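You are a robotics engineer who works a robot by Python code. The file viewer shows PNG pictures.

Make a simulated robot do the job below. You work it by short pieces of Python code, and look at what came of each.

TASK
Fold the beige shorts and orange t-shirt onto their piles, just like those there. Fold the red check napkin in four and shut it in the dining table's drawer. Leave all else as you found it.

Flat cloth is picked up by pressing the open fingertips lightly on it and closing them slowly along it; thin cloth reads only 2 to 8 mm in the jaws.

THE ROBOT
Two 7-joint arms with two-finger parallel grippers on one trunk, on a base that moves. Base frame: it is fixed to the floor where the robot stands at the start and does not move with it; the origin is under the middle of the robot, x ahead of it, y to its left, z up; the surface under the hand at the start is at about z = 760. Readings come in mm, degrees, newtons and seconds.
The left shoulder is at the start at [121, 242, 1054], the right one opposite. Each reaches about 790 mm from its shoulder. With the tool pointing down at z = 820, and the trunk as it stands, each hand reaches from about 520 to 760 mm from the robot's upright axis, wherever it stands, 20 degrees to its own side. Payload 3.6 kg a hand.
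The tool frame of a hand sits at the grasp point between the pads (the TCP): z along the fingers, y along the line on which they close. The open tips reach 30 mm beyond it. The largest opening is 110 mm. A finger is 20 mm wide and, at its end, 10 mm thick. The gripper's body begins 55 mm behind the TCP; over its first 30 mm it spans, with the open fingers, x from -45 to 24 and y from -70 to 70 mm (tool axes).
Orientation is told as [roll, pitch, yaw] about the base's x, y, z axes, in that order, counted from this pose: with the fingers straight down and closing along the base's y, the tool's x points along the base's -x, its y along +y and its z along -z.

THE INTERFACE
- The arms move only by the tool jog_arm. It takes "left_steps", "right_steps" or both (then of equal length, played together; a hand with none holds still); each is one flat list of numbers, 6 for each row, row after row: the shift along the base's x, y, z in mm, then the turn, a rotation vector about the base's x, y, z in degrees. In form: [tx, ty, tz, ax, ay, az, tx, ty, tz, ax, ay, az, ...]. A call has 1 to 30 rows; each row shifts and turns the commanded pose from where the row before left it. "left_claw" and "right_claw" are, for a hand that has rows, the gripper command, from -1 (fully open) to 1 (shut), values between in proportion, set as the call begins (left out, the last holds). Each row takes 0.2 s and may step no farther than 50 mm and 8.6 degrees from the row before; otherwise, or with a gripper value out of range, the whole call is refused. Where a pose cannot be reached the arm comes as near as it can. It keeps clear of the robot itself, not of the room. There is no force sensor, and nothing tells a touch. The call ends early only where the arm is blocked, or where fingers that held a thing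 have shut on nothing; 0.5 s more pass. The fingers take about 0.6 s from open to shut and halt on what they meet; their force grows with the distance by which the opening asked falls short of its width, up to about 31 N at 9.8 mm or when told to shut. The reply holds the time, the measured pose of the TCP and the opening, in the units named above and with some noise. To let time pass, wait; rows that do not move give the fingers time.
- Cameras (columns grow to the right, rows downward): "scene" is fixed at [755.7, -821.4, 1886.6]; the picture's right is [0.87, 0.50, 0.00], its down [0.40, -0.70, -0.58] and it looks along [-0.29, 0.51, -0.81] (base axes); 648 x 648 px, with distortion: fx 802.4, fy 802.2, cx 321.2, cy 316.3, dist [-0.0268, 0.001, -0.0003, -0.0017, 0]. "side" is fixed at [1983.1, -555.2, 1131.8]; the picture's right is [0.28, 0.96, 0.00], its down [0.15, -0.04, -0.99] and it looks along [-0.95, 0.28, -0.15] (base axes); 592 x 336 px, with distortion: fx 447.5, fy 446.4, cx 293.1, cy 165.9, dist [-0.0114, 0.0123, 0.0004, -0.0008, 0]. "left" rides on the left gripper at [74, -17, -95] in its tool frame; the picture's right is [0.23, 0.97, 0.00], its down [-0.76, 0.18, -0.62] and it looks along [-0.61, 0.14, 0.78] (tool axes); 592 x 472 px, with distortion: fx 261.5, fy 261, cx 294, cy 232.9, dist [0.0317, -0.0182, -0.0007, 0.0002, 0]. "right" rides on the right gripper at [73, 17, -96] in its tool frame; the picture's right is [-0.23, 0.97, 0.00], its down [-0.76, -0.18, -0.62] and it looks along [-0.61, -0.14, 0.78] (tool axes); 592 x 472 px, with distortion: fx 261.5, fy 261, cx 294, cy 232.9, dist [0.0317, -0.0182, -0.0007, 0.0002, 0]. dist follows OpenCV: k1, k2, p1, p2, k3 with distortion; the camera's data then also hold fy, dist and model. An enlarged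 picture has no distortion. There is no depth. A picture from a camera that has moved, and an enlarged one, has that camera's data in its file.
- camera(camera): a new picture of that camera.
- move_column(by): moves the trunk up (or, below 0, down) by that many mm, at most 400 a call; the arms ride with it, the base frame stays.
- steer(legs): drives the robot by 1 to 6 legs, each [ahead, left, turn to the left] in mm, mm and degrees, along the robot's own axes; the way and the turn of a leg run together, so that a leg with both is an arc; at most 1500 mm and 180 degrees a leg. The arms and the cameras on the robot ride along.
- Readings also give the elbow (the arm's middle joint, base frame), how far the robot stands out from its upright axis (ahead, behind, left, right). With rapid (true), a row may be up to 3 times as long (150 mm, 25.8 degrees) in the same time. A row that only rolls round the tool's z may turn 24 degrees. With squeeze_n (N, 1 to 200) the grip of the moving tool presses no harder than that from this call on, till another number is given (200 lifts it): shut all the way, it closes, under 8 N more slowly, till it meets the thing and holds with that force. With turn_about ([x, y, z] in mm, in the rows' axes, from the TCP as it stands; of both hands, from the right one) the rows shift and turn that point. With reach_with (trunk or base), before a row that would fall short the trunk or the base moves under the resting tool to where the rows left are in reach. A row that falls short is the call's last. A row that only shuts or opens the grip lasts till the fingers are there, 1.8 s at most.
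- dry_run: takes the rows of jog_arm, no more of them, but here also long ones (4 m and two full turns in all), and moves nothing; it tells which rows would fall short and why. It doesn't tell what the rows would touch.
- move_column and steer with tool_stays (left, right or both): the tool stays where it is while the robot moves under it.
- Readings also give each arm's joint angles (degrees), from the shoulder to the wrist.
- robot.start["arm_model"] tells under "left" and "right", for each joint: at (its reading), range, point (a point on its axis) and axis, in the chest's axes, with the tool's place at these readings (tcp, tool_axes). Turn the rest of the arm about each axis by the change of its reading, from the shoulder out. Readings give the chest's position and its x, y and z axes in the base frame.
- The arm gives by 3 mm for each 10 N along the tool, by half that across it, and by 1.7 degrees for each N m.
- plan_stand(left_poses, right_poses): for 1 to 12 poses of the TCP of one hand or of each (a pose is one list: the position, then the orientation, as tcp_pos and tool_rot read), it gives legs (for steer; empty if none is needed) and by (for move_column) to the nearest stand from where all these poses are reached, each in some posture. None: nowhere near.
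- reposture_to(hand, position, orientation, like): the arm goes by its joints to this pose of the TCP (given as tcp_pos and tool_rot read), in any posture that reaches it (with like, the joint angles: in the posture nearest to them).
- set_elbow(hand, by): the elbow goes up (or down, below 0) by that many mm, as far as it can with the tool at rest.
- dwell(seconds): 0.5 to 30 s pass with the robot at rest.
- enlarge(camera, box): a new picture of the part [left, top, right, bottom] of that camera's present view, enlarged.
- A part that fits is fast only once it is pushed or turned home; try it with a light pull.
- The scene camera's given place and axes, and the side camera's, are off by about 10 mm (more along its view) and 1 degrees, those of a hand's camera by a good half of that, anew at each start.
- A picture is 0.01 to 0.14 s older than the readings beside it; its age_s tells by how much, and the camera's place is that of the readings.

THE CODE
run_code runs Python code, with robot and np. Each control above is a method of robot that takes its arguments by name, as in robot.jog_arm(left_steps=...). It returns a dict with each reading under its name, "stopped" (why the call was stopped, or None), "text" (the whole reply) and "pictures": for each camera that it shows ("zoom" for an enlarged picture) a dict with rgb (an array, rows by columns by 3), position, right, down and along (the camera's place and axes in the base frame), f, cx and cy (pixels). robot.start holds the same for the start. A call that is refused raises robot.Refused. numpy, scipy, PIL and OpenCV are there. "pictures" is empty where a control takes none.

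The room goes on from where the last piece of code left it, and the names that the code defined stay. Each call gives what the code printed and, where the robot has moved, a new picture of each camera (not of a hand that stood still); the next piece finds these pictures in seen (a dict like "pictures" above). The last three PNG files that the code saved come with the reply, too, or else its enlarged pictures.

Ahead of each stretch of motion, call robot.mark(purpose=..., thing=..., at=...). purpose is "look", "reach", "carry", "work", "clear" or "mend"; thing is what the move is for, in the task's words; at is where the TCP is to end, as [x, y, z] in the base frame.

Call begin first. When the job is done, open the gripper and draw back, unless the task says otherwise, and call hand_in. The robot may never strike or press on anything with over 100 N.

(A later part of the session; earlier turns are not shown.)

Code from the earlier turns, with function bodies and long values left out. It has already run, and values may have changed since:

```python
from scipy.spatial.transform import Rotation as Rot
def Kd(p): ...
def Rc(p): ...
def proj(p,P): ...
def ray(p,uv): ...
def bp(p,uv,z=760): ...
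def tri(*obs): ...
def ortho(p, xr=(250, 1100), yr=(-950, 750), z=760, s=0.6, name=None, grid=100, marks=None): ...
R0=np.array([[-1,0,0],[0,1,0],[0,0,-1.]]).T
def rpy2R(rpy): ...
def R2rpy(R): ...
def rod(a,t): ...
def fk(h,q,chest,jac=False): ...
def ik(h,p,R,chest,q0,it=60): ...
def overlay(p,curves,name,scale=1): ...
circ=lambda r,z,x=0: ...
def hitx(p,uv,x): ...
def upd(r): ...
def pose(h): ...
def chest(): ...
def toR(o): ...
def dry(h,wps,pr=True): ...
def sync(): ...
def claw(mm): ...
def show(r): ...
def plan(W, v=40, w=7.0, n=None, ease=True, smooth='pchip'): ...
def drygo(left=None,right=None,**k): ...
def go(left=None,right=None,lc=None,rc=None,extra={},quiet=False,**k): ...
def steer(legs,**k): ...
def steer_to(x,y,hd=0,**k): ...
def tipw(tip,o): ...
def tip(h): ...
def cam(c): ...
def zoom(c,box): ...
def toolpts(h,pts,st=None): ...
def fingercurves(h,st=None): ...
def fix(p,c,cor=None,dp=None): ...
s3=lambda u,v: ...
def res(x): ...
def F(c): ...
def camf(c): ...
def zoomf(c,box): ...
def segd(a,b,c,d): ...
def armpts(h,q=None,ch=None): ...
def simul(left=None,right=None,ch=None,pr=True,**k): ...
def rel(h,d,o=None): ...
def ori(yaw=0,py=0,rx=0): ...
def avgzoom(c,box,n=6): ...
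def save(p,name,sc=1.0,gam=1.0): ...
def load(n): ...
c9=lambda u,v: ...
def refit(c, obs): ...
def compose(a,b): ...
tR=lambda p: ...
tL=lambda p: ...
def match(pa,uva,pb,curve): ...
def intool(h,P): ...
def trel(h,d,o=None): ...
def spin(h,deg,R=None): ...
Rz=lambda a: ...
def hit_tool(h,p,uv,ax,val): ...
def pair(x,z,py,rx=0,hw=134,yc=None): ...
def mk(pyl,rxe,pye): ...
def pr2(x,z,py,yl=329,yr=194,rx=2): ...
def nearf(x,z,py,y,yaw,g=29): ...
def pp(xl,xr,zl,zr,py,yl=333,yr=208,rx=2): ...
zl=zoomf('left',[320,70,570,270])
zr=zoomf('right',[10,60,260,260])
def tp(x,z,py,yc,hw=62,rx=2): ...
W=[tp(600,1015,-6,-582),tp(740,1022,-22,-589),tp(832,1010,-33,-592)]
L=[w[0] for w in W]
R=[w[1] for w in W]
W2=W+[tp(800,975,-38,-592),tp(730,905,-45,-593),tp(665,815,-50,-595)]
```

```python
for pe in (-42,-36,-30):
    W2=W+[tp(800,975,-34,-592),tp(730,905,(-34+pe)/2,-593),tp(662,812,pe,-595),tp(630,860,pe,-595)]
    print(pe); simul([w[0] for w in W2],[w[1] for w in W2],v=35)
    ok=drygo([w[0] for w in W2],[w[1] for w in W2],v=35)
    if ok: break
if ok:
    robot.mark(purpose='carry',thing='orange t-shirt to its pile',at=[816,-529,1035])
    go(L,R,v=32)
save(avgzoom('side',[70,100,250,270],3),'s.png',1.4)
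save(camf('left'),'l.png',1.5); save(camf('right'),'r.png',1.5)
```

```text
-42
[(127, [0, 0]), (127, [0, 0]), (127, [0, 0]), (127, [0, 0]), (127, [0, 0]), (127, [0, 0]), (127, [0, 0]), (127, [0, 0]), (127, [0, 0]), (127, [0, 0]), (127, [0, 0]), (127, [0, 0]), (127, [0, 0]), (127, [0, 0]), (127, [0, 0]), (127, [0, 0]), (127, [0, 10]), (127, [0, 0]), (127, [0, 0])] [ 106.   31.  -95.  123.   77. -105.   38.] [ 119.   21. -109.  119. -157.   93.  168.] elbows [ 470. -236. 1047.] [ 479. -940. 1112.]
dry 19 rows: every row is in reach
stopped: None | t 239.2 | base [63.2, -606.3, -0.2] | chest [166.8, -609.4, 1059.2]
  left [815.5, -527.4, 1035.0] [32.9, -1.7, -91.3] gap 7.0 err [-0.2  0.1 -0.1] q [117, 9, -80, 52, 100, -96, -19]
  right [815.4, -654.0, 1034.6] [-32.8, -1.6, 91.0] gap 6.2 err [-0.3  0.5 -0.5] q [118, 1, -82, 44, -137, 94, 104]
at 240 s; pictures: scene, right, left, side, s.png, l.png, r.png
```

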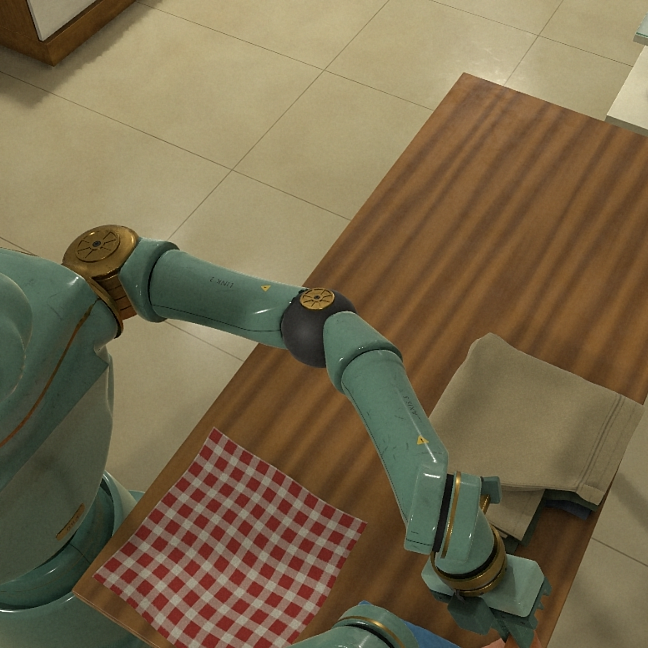

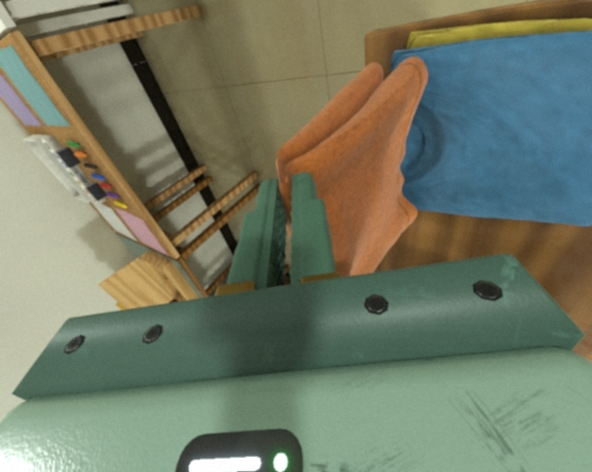

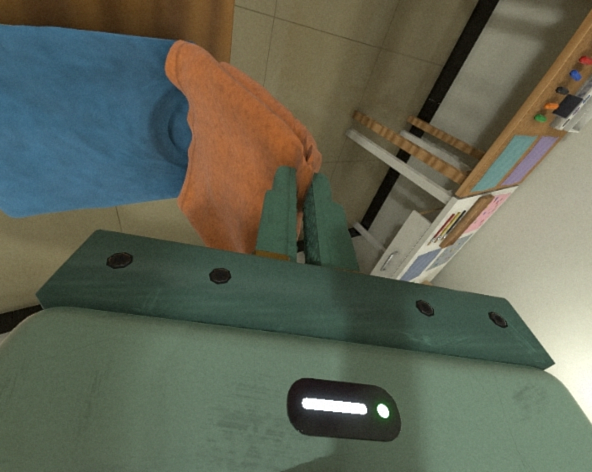

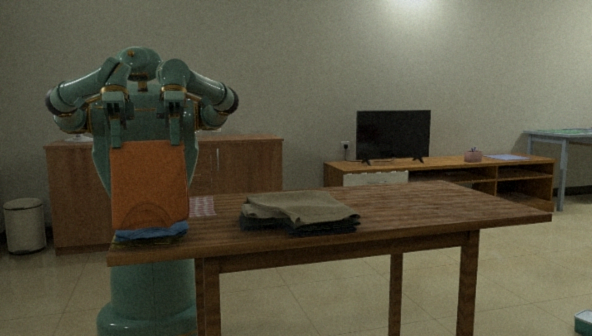

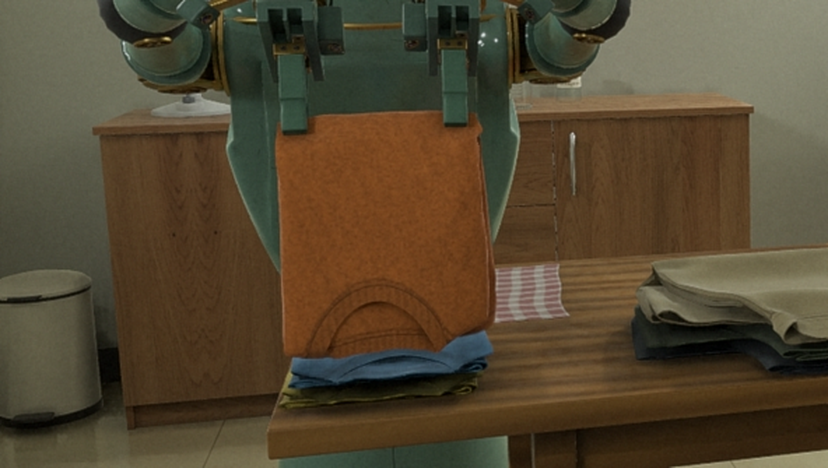

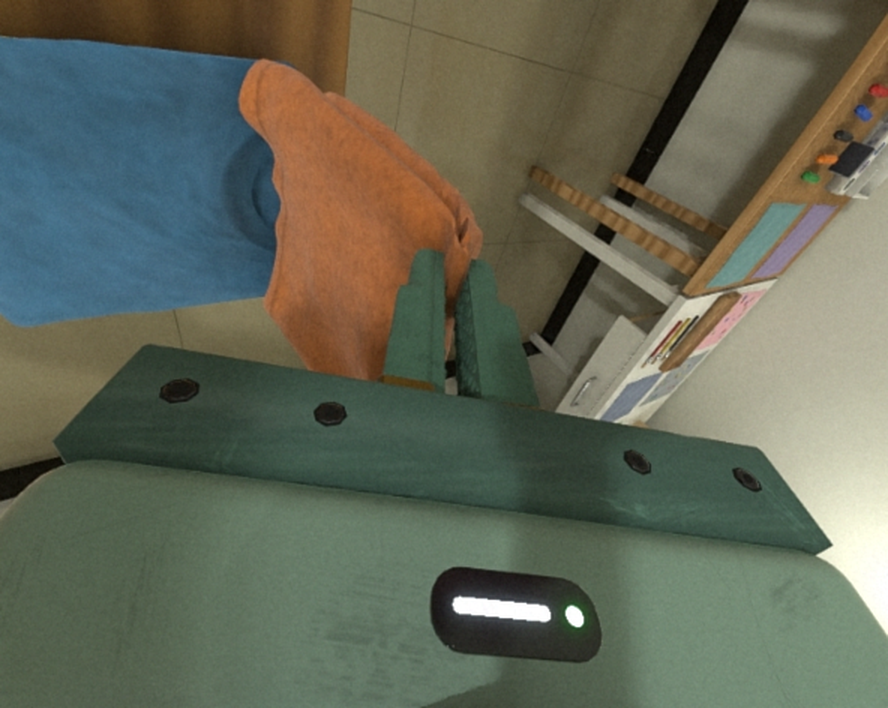

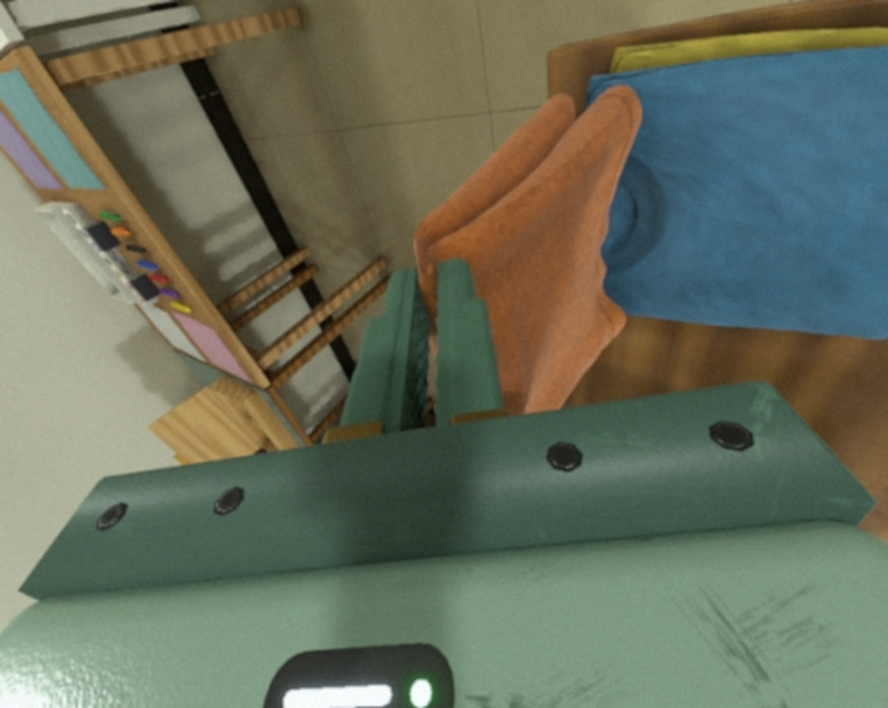

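```python
pl=camf('left'); pr=camf('right')
for z in (815,830):
    print(z,bp(pl,np.array([[243,100],[262,62],[278,200],[267,300]])/1.5,z).round(), bp(pr,np.array([[638,105],[605,230],[624,320],[565,97]])/1.5,z).round())
print(tri((pl,np.array([243,100])/1.5),(pr,np.array([624,320])/1.5)), tri((pl,np.array([267,300])/1.5),(pr,np.array([638,105])/1.5)))
```

```text
815 [[ 806. -526.  815.]
 [ 818. -505.  815.]
 [ 824. -587.  815.]
 [ 812. -675.  815.]] [[ 810. -656.  815.]
 [ 825. -576.  815.]
 [ 806. -494.  815.]
 [ 854. -666.  815.]]
830 [[ 803. -522.  830.]
 [ 815. -502.  830.]
 [ 820. -581.  830.]
 [ 808. -663.  830.]] [[ 807. -660.  830.]
 [ 821. -584.  830.]
 [ 803. -506.  830.]
 [ 848. -669.  830.]]
(array([ 800.09062308, -518.5752721 ,  845.60957657]), [0.048686275579763565, 0.04868627557979106]) (array([ 806.84064529, -660.70948958,  833.61077622]), [0.7397052931900164, 0.7397052931899993])
at 240 s; pictures: none, as the robot has not moved
```

```python
W=[tp(860,1003,-41,-591),tp(860,986,-42,-591),tp(826,972,-42,-591),tp(780,948,-42,-592)]
W2=W+[tp(718,895,-42,-593),tp(664,818,-42,-595)]
simul([w[0] for w in W2],[w[1] for w in W2],v=25)
if drygo([w[0] for w in W2],[w[1] for w in W2],v=25):
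    robot.mark(purpose='carry',thing='orange t-shirt onto its pile',at=[644,-532,840])
    go([w[0] for w in W],[w[1] for w in W],v=20)
save(avgzoom('side',[70,120,230,270],3),'s.png',1.4)
save(camf('left'),'l.png',1.5); save(camf('right'),'r.png',1.5)
```

```text
[(127, [0, 0]), (127, [0, 0]), (127, [0, 0]), (127, [0, 0]), (127, [0, 0]), (127, [0, 0]), (127, [0, 0]), (127, [0, 0]), (127, [0, 0]), (127, [0, 0]), (127, [0, 0]), (127, [0, 0]), (127, [0, 0]), (127, [0, 0])] [102.  29. -98. 115.  68. -96.  32.] [ 112.   21. -109.  111. -162.   89.  166.] elbows [ 471. -241. 1025.] [ 485. -938. 1071.]
dry 14 rows: every row is in reach
stopped: None | t 242.1 | base [63.2, -606.3, -0.2] | chest [167.1, -609.3, 1058.3]
  left [759.4, -527.1, 970.3] [42.2, -1.7, -91.3] gap 6.9 err [-0.5  0.4  0. ] q [113, 23, -88, 88, 84, -89, 4]
  right [758.7, -654.9, 970.6] [-42.1, -1.6, 91.1] gap 6.2 err [-1.2 -0.4  0.3] q [115, 16, -91, 83, -146, 88, 135]
at 243 s; pictures: scene, right, left, side, s.png, l.png, r.png
```

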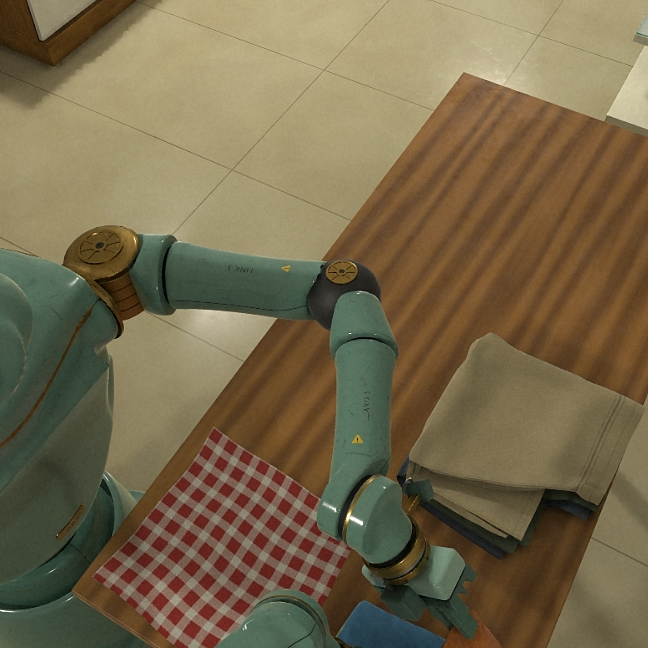

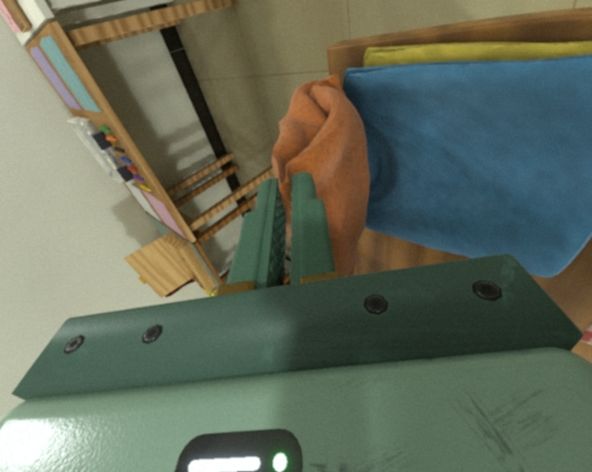

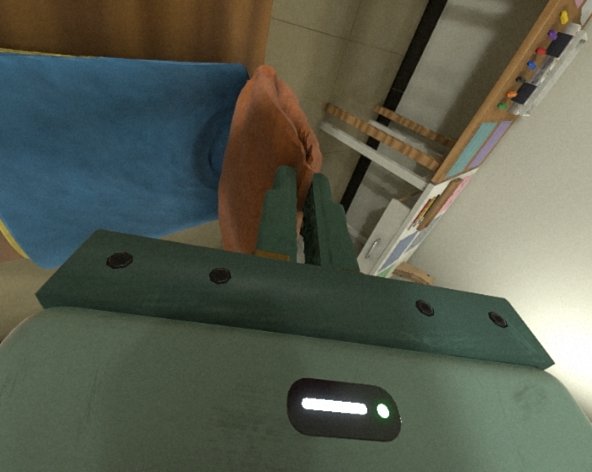

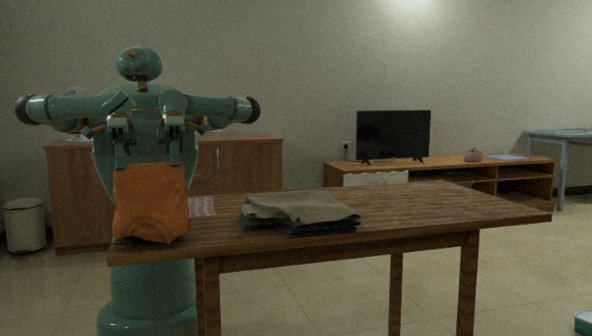

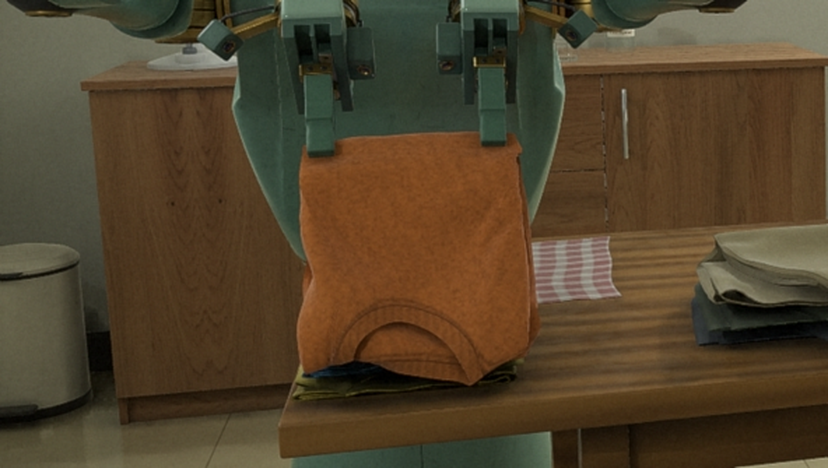

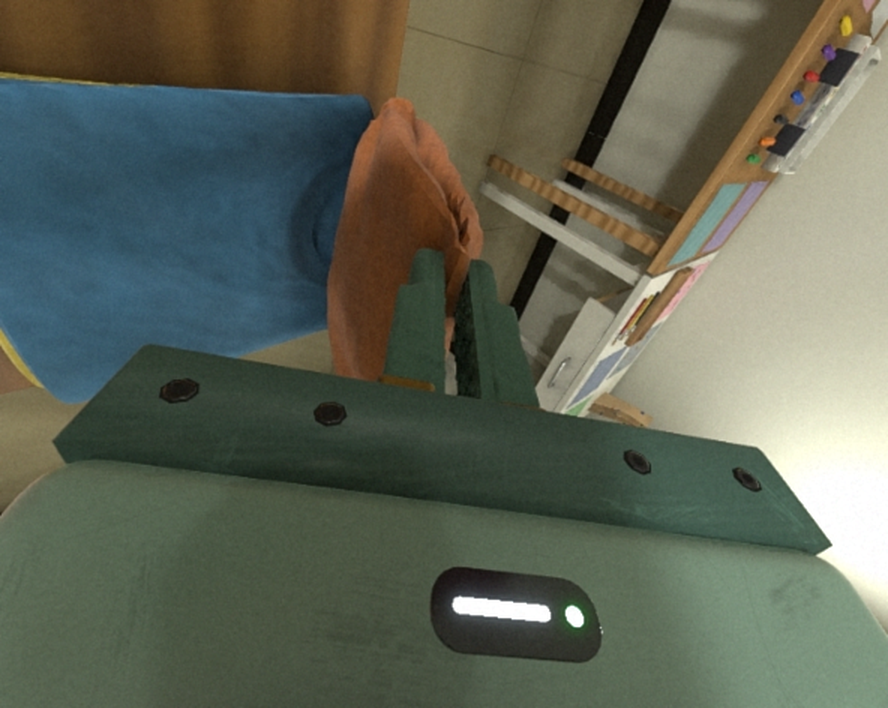

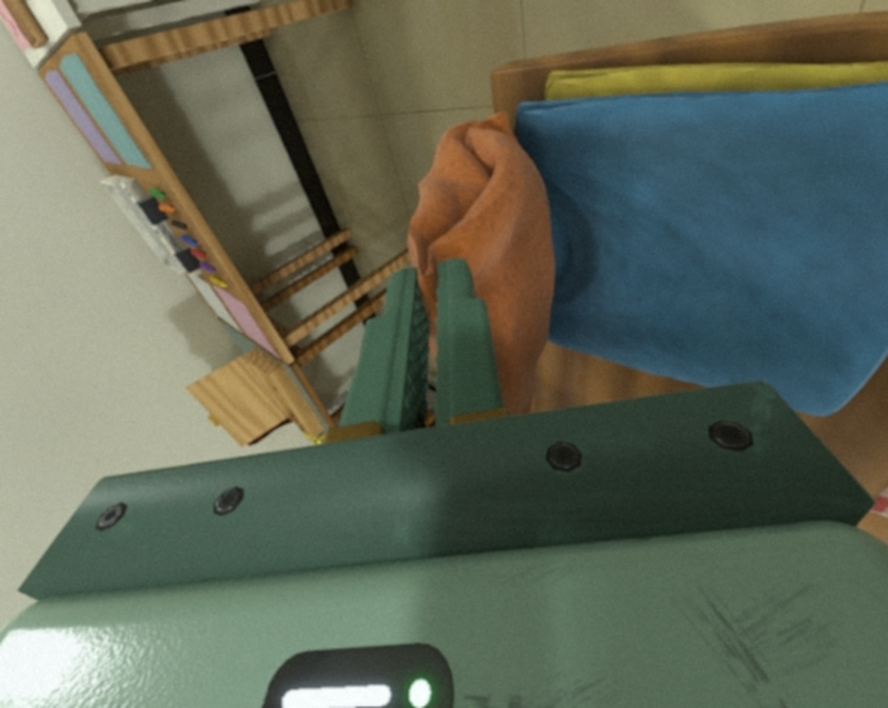

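```python
W=[tp(720,897,-42,-592),tp(670,828,-42,-593)]
go([w[0] for w in W],[w[1] for w in W],v=20)
save(avgzoom('side',[85,160,215,260],3),'s.png',1.6)
save(camf('left'),'l.png',1.5); save(camf('right'),'r.png',1.5)
```

```text
stopped: None | t 245.1 | base [63.2, -606.3, -0.2] | chest [167.1, -609.4, 1058.5]
  left [649.8, -528.0, 850.7] [41.7, -1.5, -91.3] gap 6.9 err [-0.1  0.5  0.4] q [103, 30, -97, 114, 70, -96, 30]
  right [649.1, -656.0, 850.8] [-42.2, -1.6, 91.4] gap 6.2 err [-0.8 -0.5  0.5] q [108, 22, -103, 110, -164, 93, 160]
at 245 s; pictures: scene, right, left, side, s.png, l.png, r.png
```

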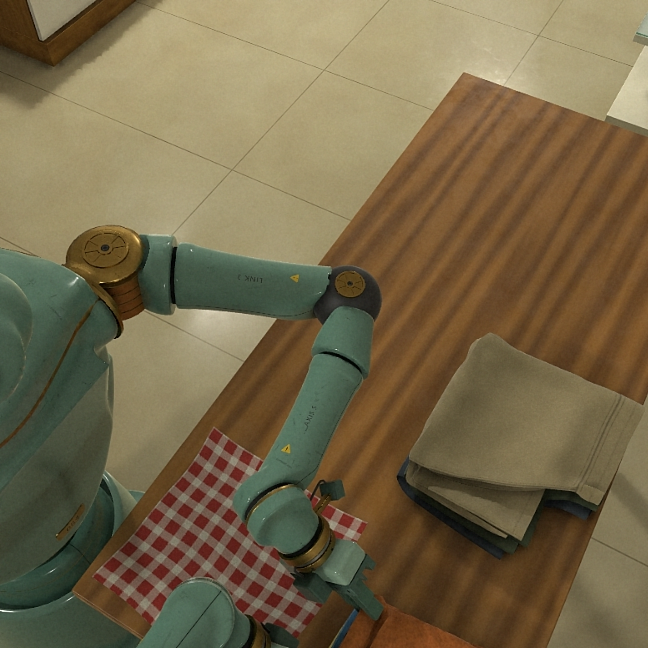

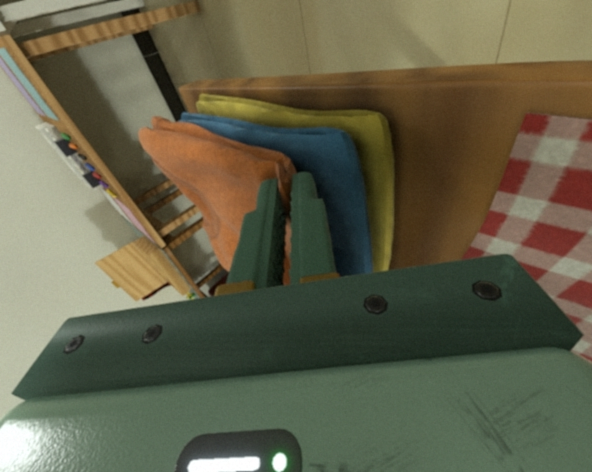

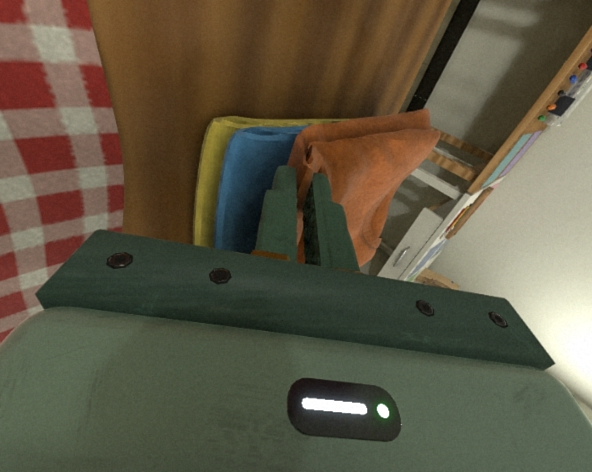

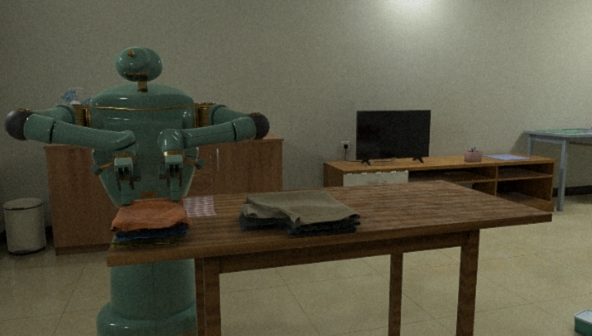

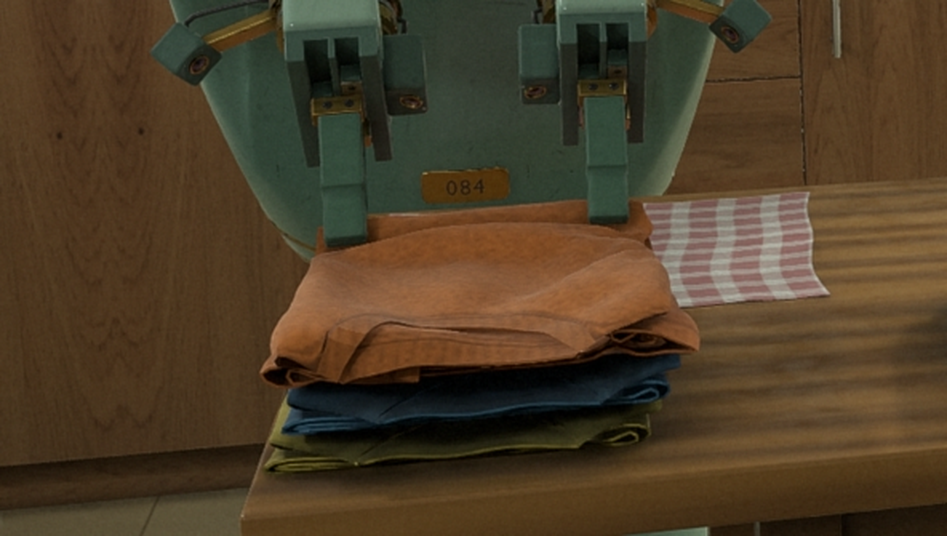

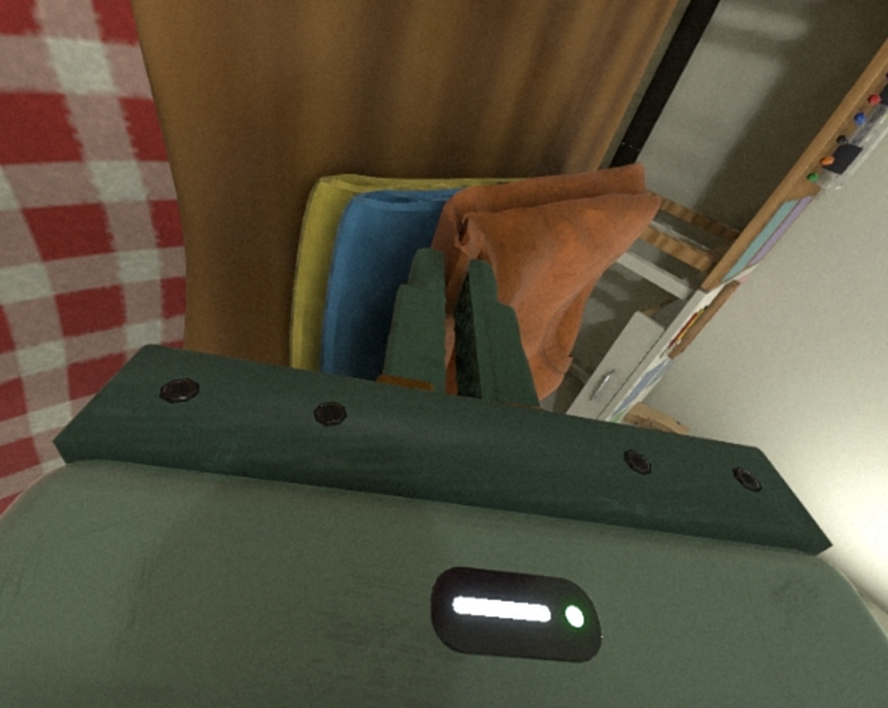

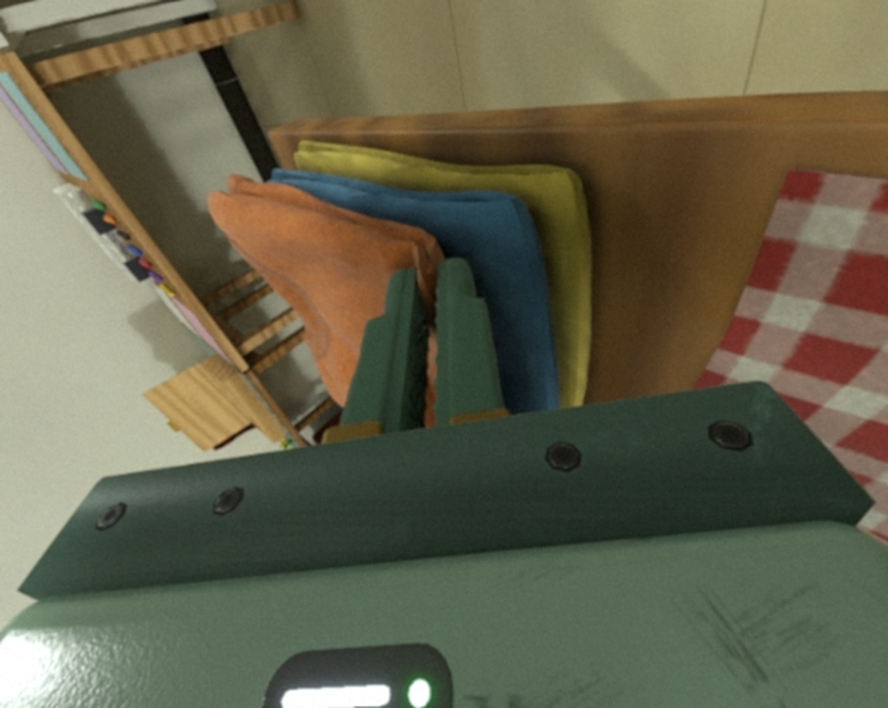

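```python
pl=camf('left'); pr=camf('right'); ps=avgzoom('side',[85,160,215,260],3)
print('orange hem L corner',tri((pl,np.array([643,166])/1.5),(ps,np.array([699,349])/1.6)))
print('orange R shoulder',tri((pr,np.array([210,200])/1.5),(ps,np.array([272,353])/1.6)))
print('orange hem R',tri((pr,np.array([230,177])/1.5),(ps,np.array([262,373])/1.6)))
print('blue R shoulder',tri((pr,np.array([272,172])/1.5),(ps,np.array([288,400])/1.6)))
print('blue near corner L',bp(pl,np.array([[352,196],[323,330]])/1.5,793).round(),'R',bp(pr,np.array([[520,197],[556,380]])/1.5,793).round())
```

```text
orange hem L corner (array([ 848.37472749, -496.07292997,  807.41895345]), [5.30803677864401, 5.308036778644086])
orange R shoulder (array([ 862.45570188, -674.17591603,  828.20725014]), [4.552556182910636, 4.552556182910707])
orange hem R (array([ 848.12841087, -682.17788741,  814.90167578]), [2.941945785429848, 2.941945785429905])
blue R shoulder (array([ 831.77349771, -676.19972154,  796.03895958]), [0.5433349459472812, 0.5433349459472696])
blue near corner L [[ 650. -514.  793.]
 [ 641. -573.  793.]] R [[ 655. -673.  793.]
 [ 644. -585.  793.]]
at 245 s; pictures: 564_zoom.png, 565_zoom.png, 566_zoom.png
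```

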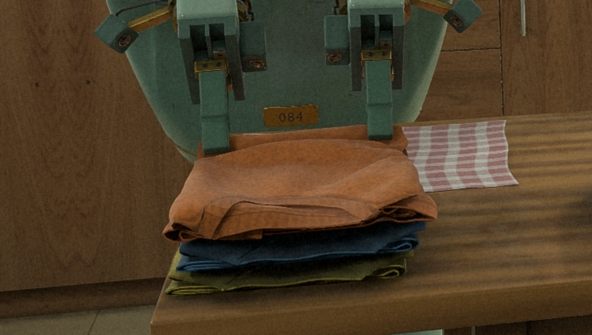

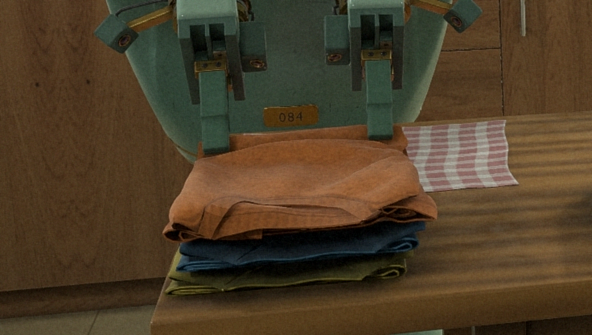

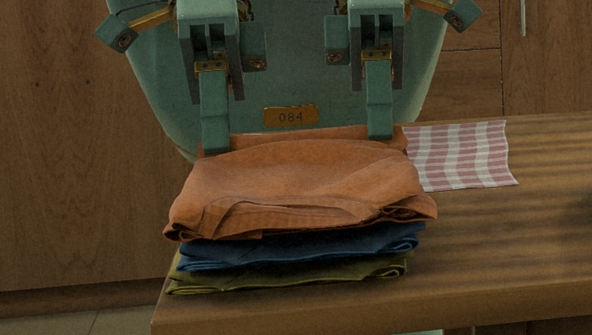

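```python
W=[(tipw([653,-530.5,820],ori(-90,-39,-2)),tipw([650,-655.5,820],ori(90,-39,2)))]
if drygo([w[0] for w in W],[w[1] for w in W],n=4):
    go([w[0] for w in W],[w[1] for w in W],n=4)
save(avgzoom('side',[85,160,215,260],3),'s.png',1.6)
save(camf('left'),'l.png',1.5); save(camf('right'),'r.png',1.5)
```

```text
dry 4 rows: every row is in reach
stopped: None | t 246.4 | base [63.2, -606.3, -0.2] | chest [166.7, -609.4, 1059.1]
  left [633.3, -529.7, 843.8] [39.1, -1.8, -91.3] gap 7.0 err [-0.8 -0.2  0.5] q [103, 30, -98, 116, 73, -96, 32]
  right [630.0, -656.7, 843.3] [-39.3, -1.6, 91.4] gap 6.2 err [-1.1 -0.2 -0. ] q [108, 22, -103, 113, -163, 95, 160]
at 246 s; pictures: scene, right, left, side, s.png, l.png, r.png
```

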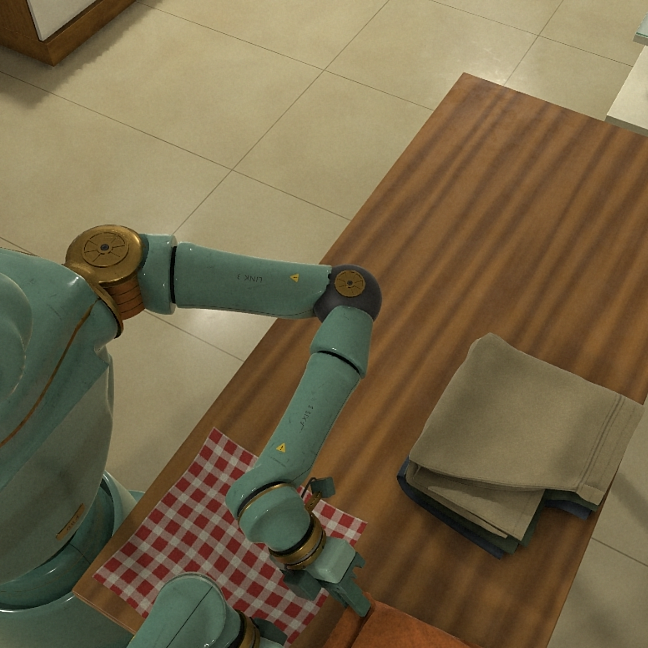

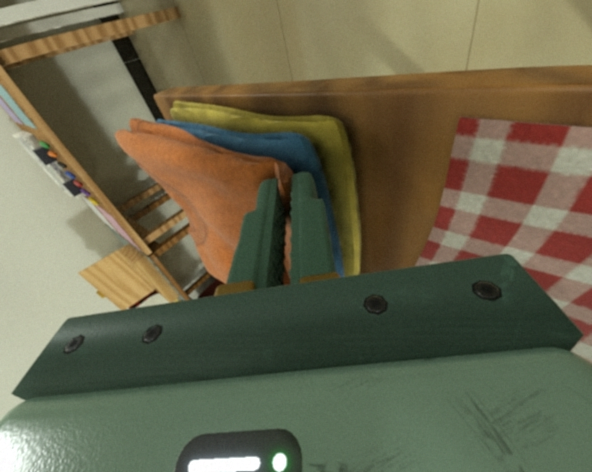

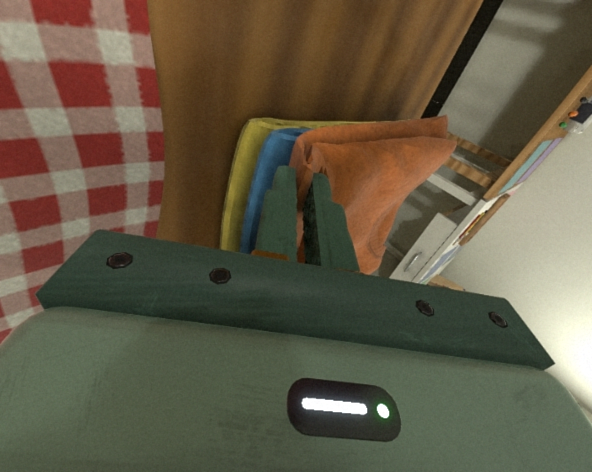

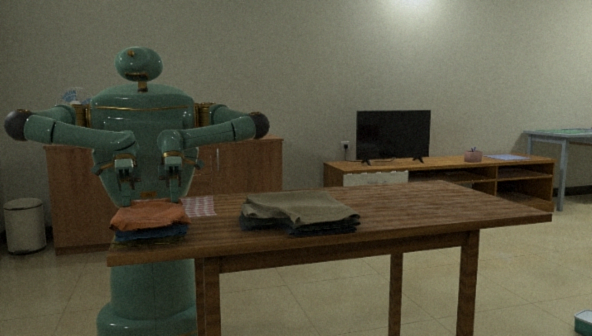

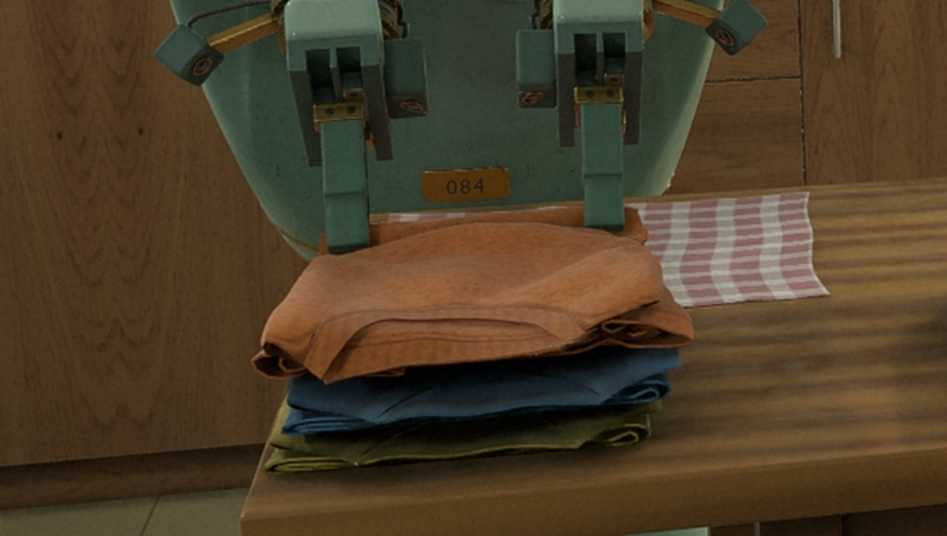

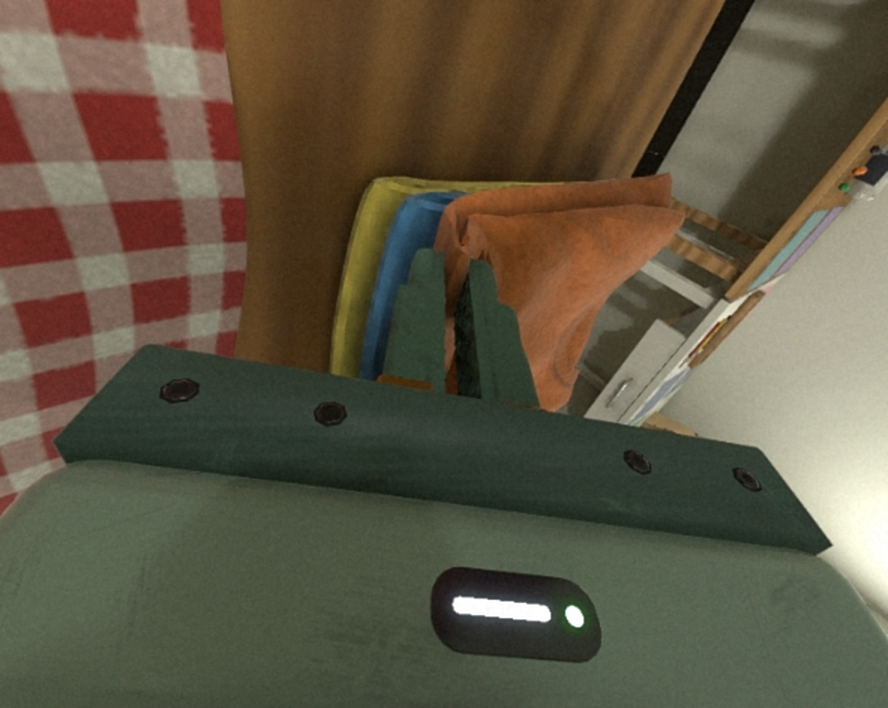

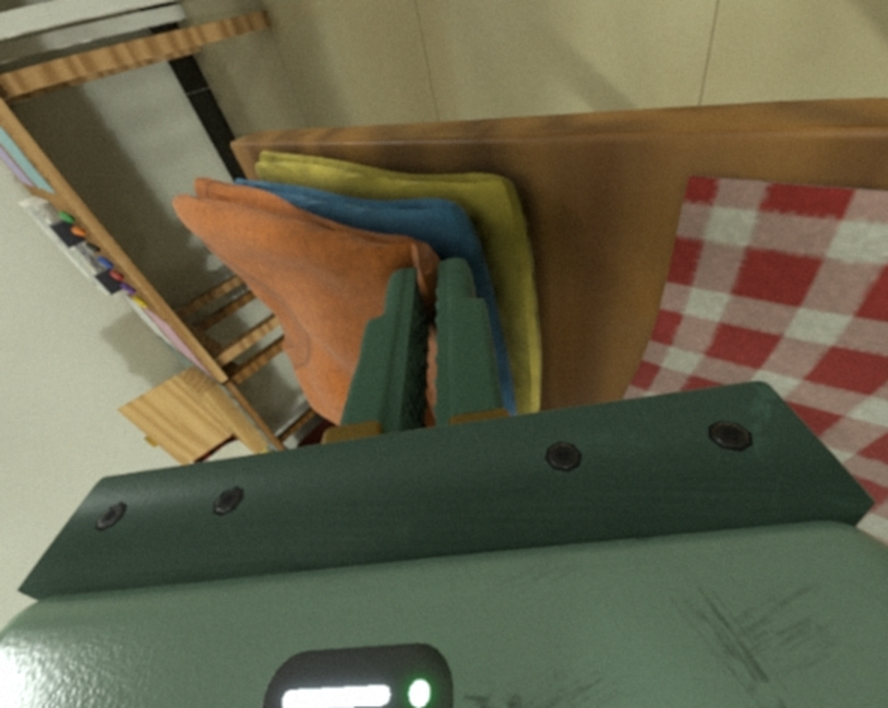

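```python
go([tipw([648,-531,818],ori(-90,-39,-2))],[tipw([650,-656,818],ori(90,-39,2))],n=2,ease=False,quiet=True)
robot.mark(purpose='clear',thing='orange t-shirt',at=[590,-529,885])
Lr=[tipw([648,-530,822],ori(-90,-39,-2)),tipw([622,-528,845],ori(-90,-36,-2)),tipw([600,-522,875],ori(-90,-26,-2))]
Rr=[tipw([650,-656,822],ori(90,-39,2)),tipw([624,-657,845],ori(90,-36,2)),tipw([600,-662,875],ori(90,-26,2))]
if drygo(Lr,Rr,v=15):
    go(Lr[:1],Rr[:1],lc=24,rc=24,n=2,ease=False,quiet=True)
    go(Lr[1:],Rr[1:],v=18)
save(avgzoom('side',[85,160,215,260],3),'s.png',1.6)
save(camf('left'),'l.png',1.5); save(camf('right'),'r.png',1.5)
```

```text
dry 7 rows: every row is in reach
stopped: None | t 249.8 | base [63.2, -606.3, -0.2] | chest [166.6, -609.6, 1059.1]
  left [585.9, -520.9, 903.3] [26.1, -1.7, -90.9] gap 23.9 err [-1.   0.1  1.4] q [114, 32, -94, 121, 101, -102, 32]
  right [585.9, -663.4, 903.2] [-25.9, -1.9, 91.1] gap 24.2 err [-1.  -0.4  1.3] q [114, 25, -94, 116, -142, 102, 150]
at 250 s; pictures: scene, right, left, side, s.png, l.png, r.png
```

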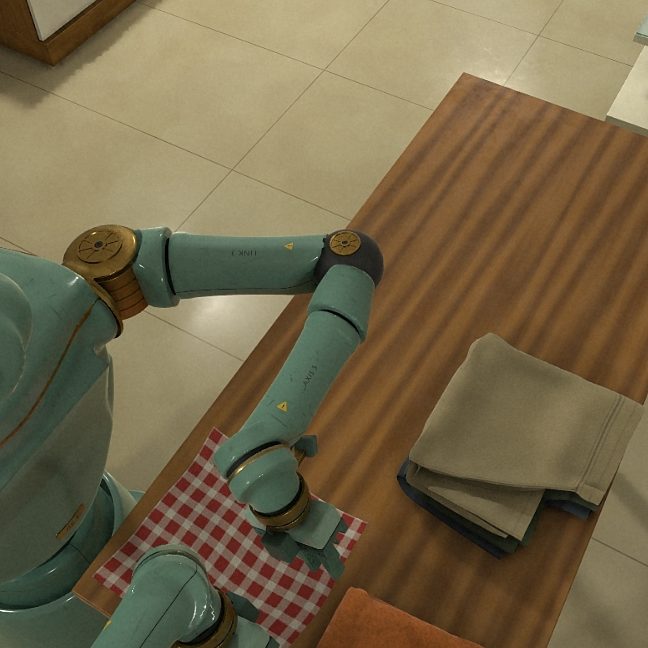

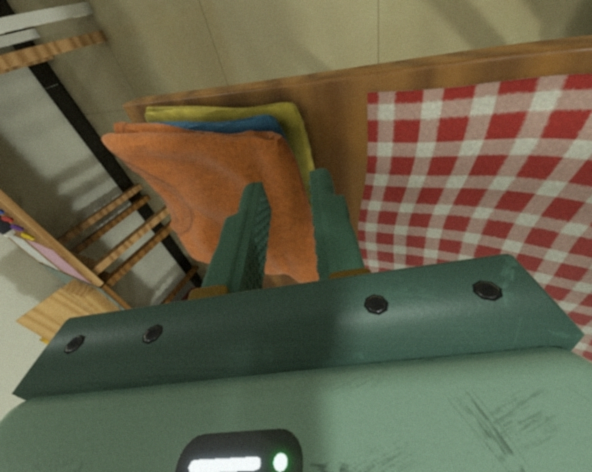

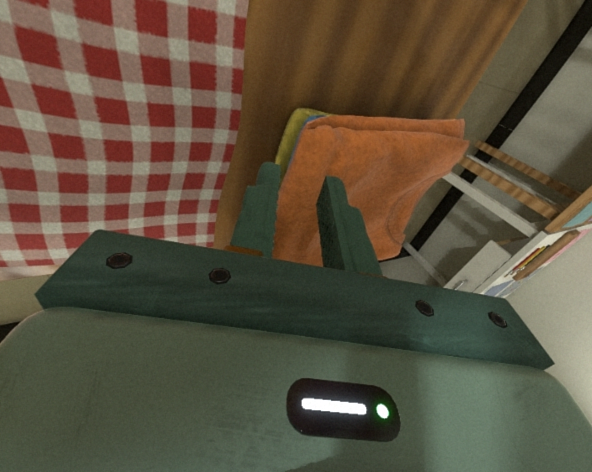

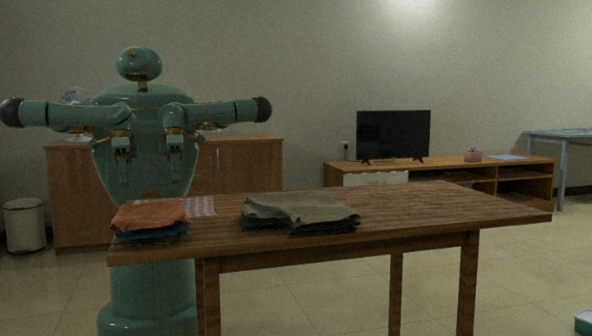

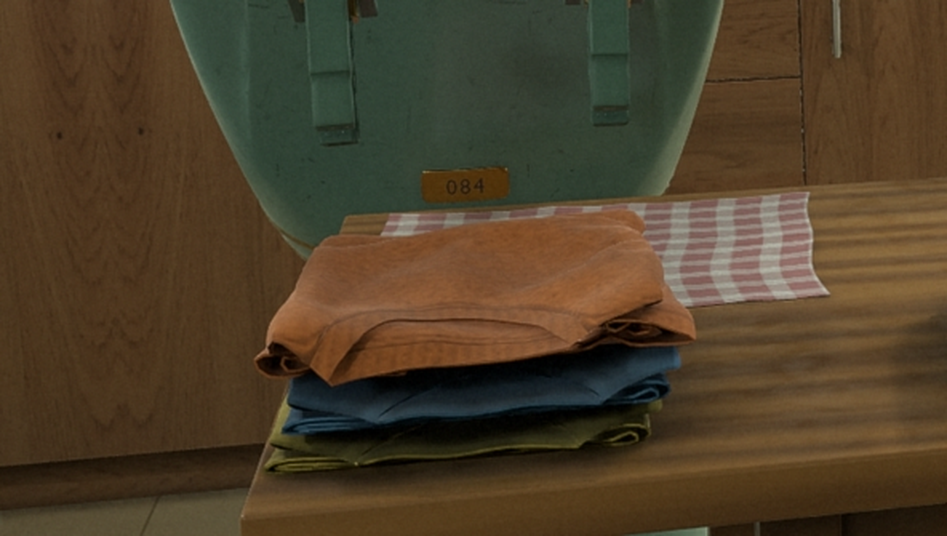

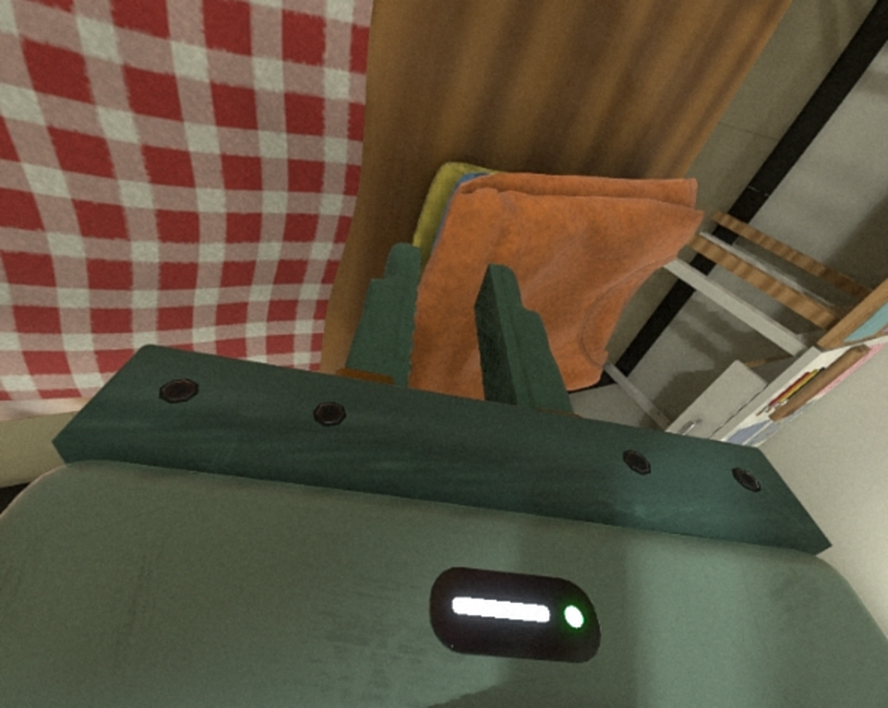

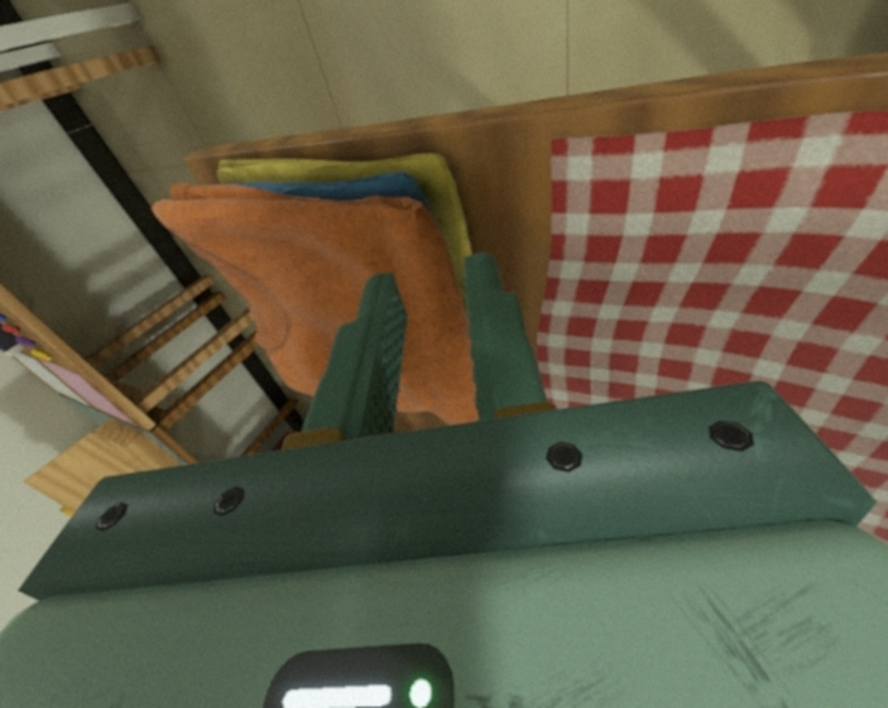

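```python
zl=zoomf('left',[250,90,490,280]); zr=zoomf('right',[90,90,340,290])
ortho(zl,xr=(600,910),yr=(-720,-460),s=2.5,name='l.png',grid=20,z=820)
ortho(zr,xr=(600,910),yr=(-720,-460),s=2.5,name='r.png',grid=20,z=820)
ortho(zoomf('scene',[300,560,500,648]),xr=(600,900),yr=(-720,-450),s=2.5,name='o2.png',grid=20,z=815)
```

```text
at 250 s; pictures: l.png, r.png, o2.png
```

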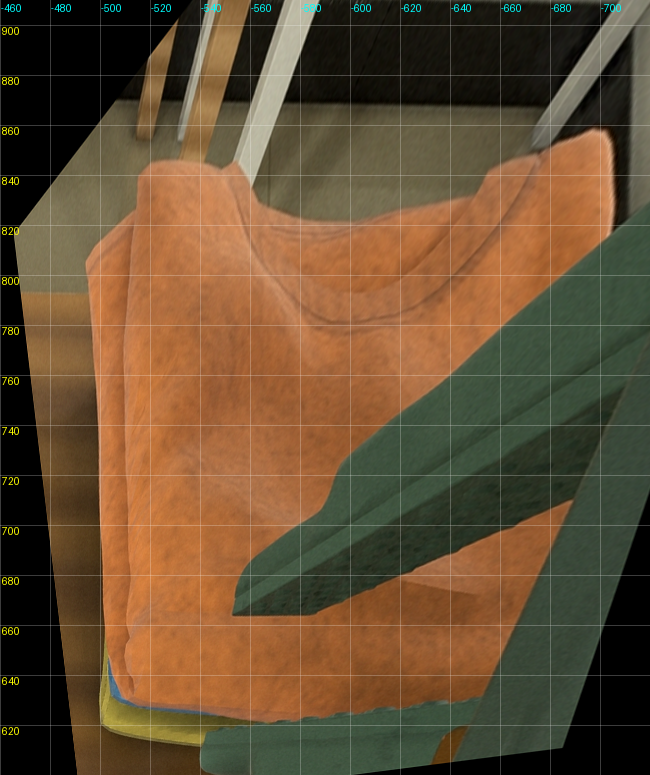

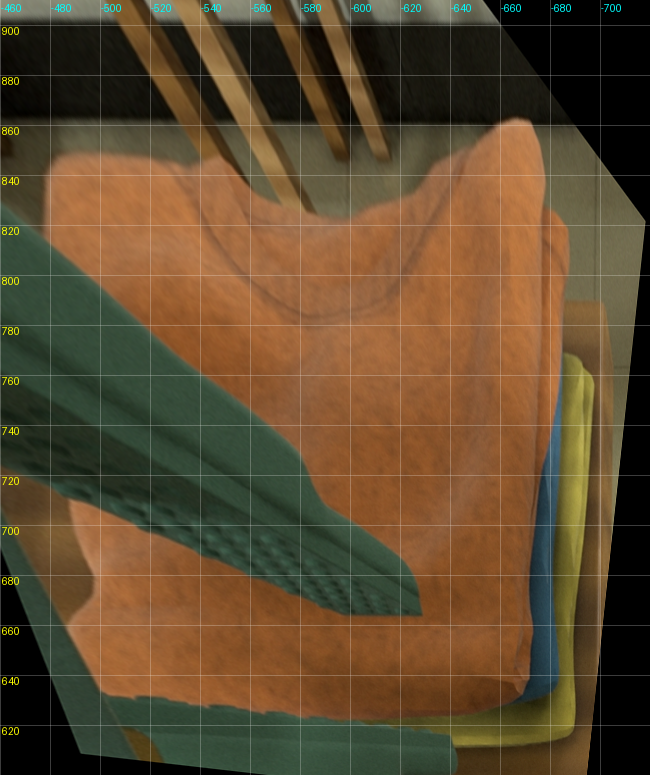

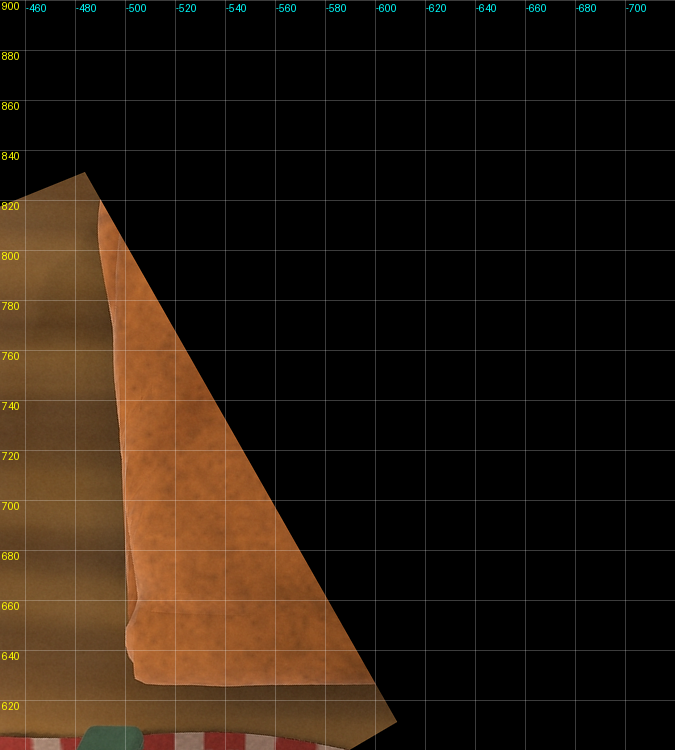

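```python
def P6(w):
    p,o=w; R=toR(o); rp=Rot.from_matrix(R@R0.T).as_euler('xyz',degrees=True); return [float(v) for v in list(p)+list(rp)]
Lp=[tipw([315,-638,761],ori(-184)),tipw([322,-520,865],ori(-184,0,-12)),tipw([331,-410,772],ori(-184,0,-30))]
Rp=[tipw([570,-657,761],ori(176)),tipw([577,-540,865],ori(176,-6,-8)),tipw([584,-428,772],ori(176,-12,-22))]
r=robot.plan_stand(left_poses=[P6(w) for w in Lp],right_poses=[P6(w) for w in Rp]); print(r['text'][:600])
```

```text
legs: [[-75.0, 75.0, 0.0], [0.0, 0.0, 15.0]]
by: 0.0
at 250 s; pictures: scene, side
```

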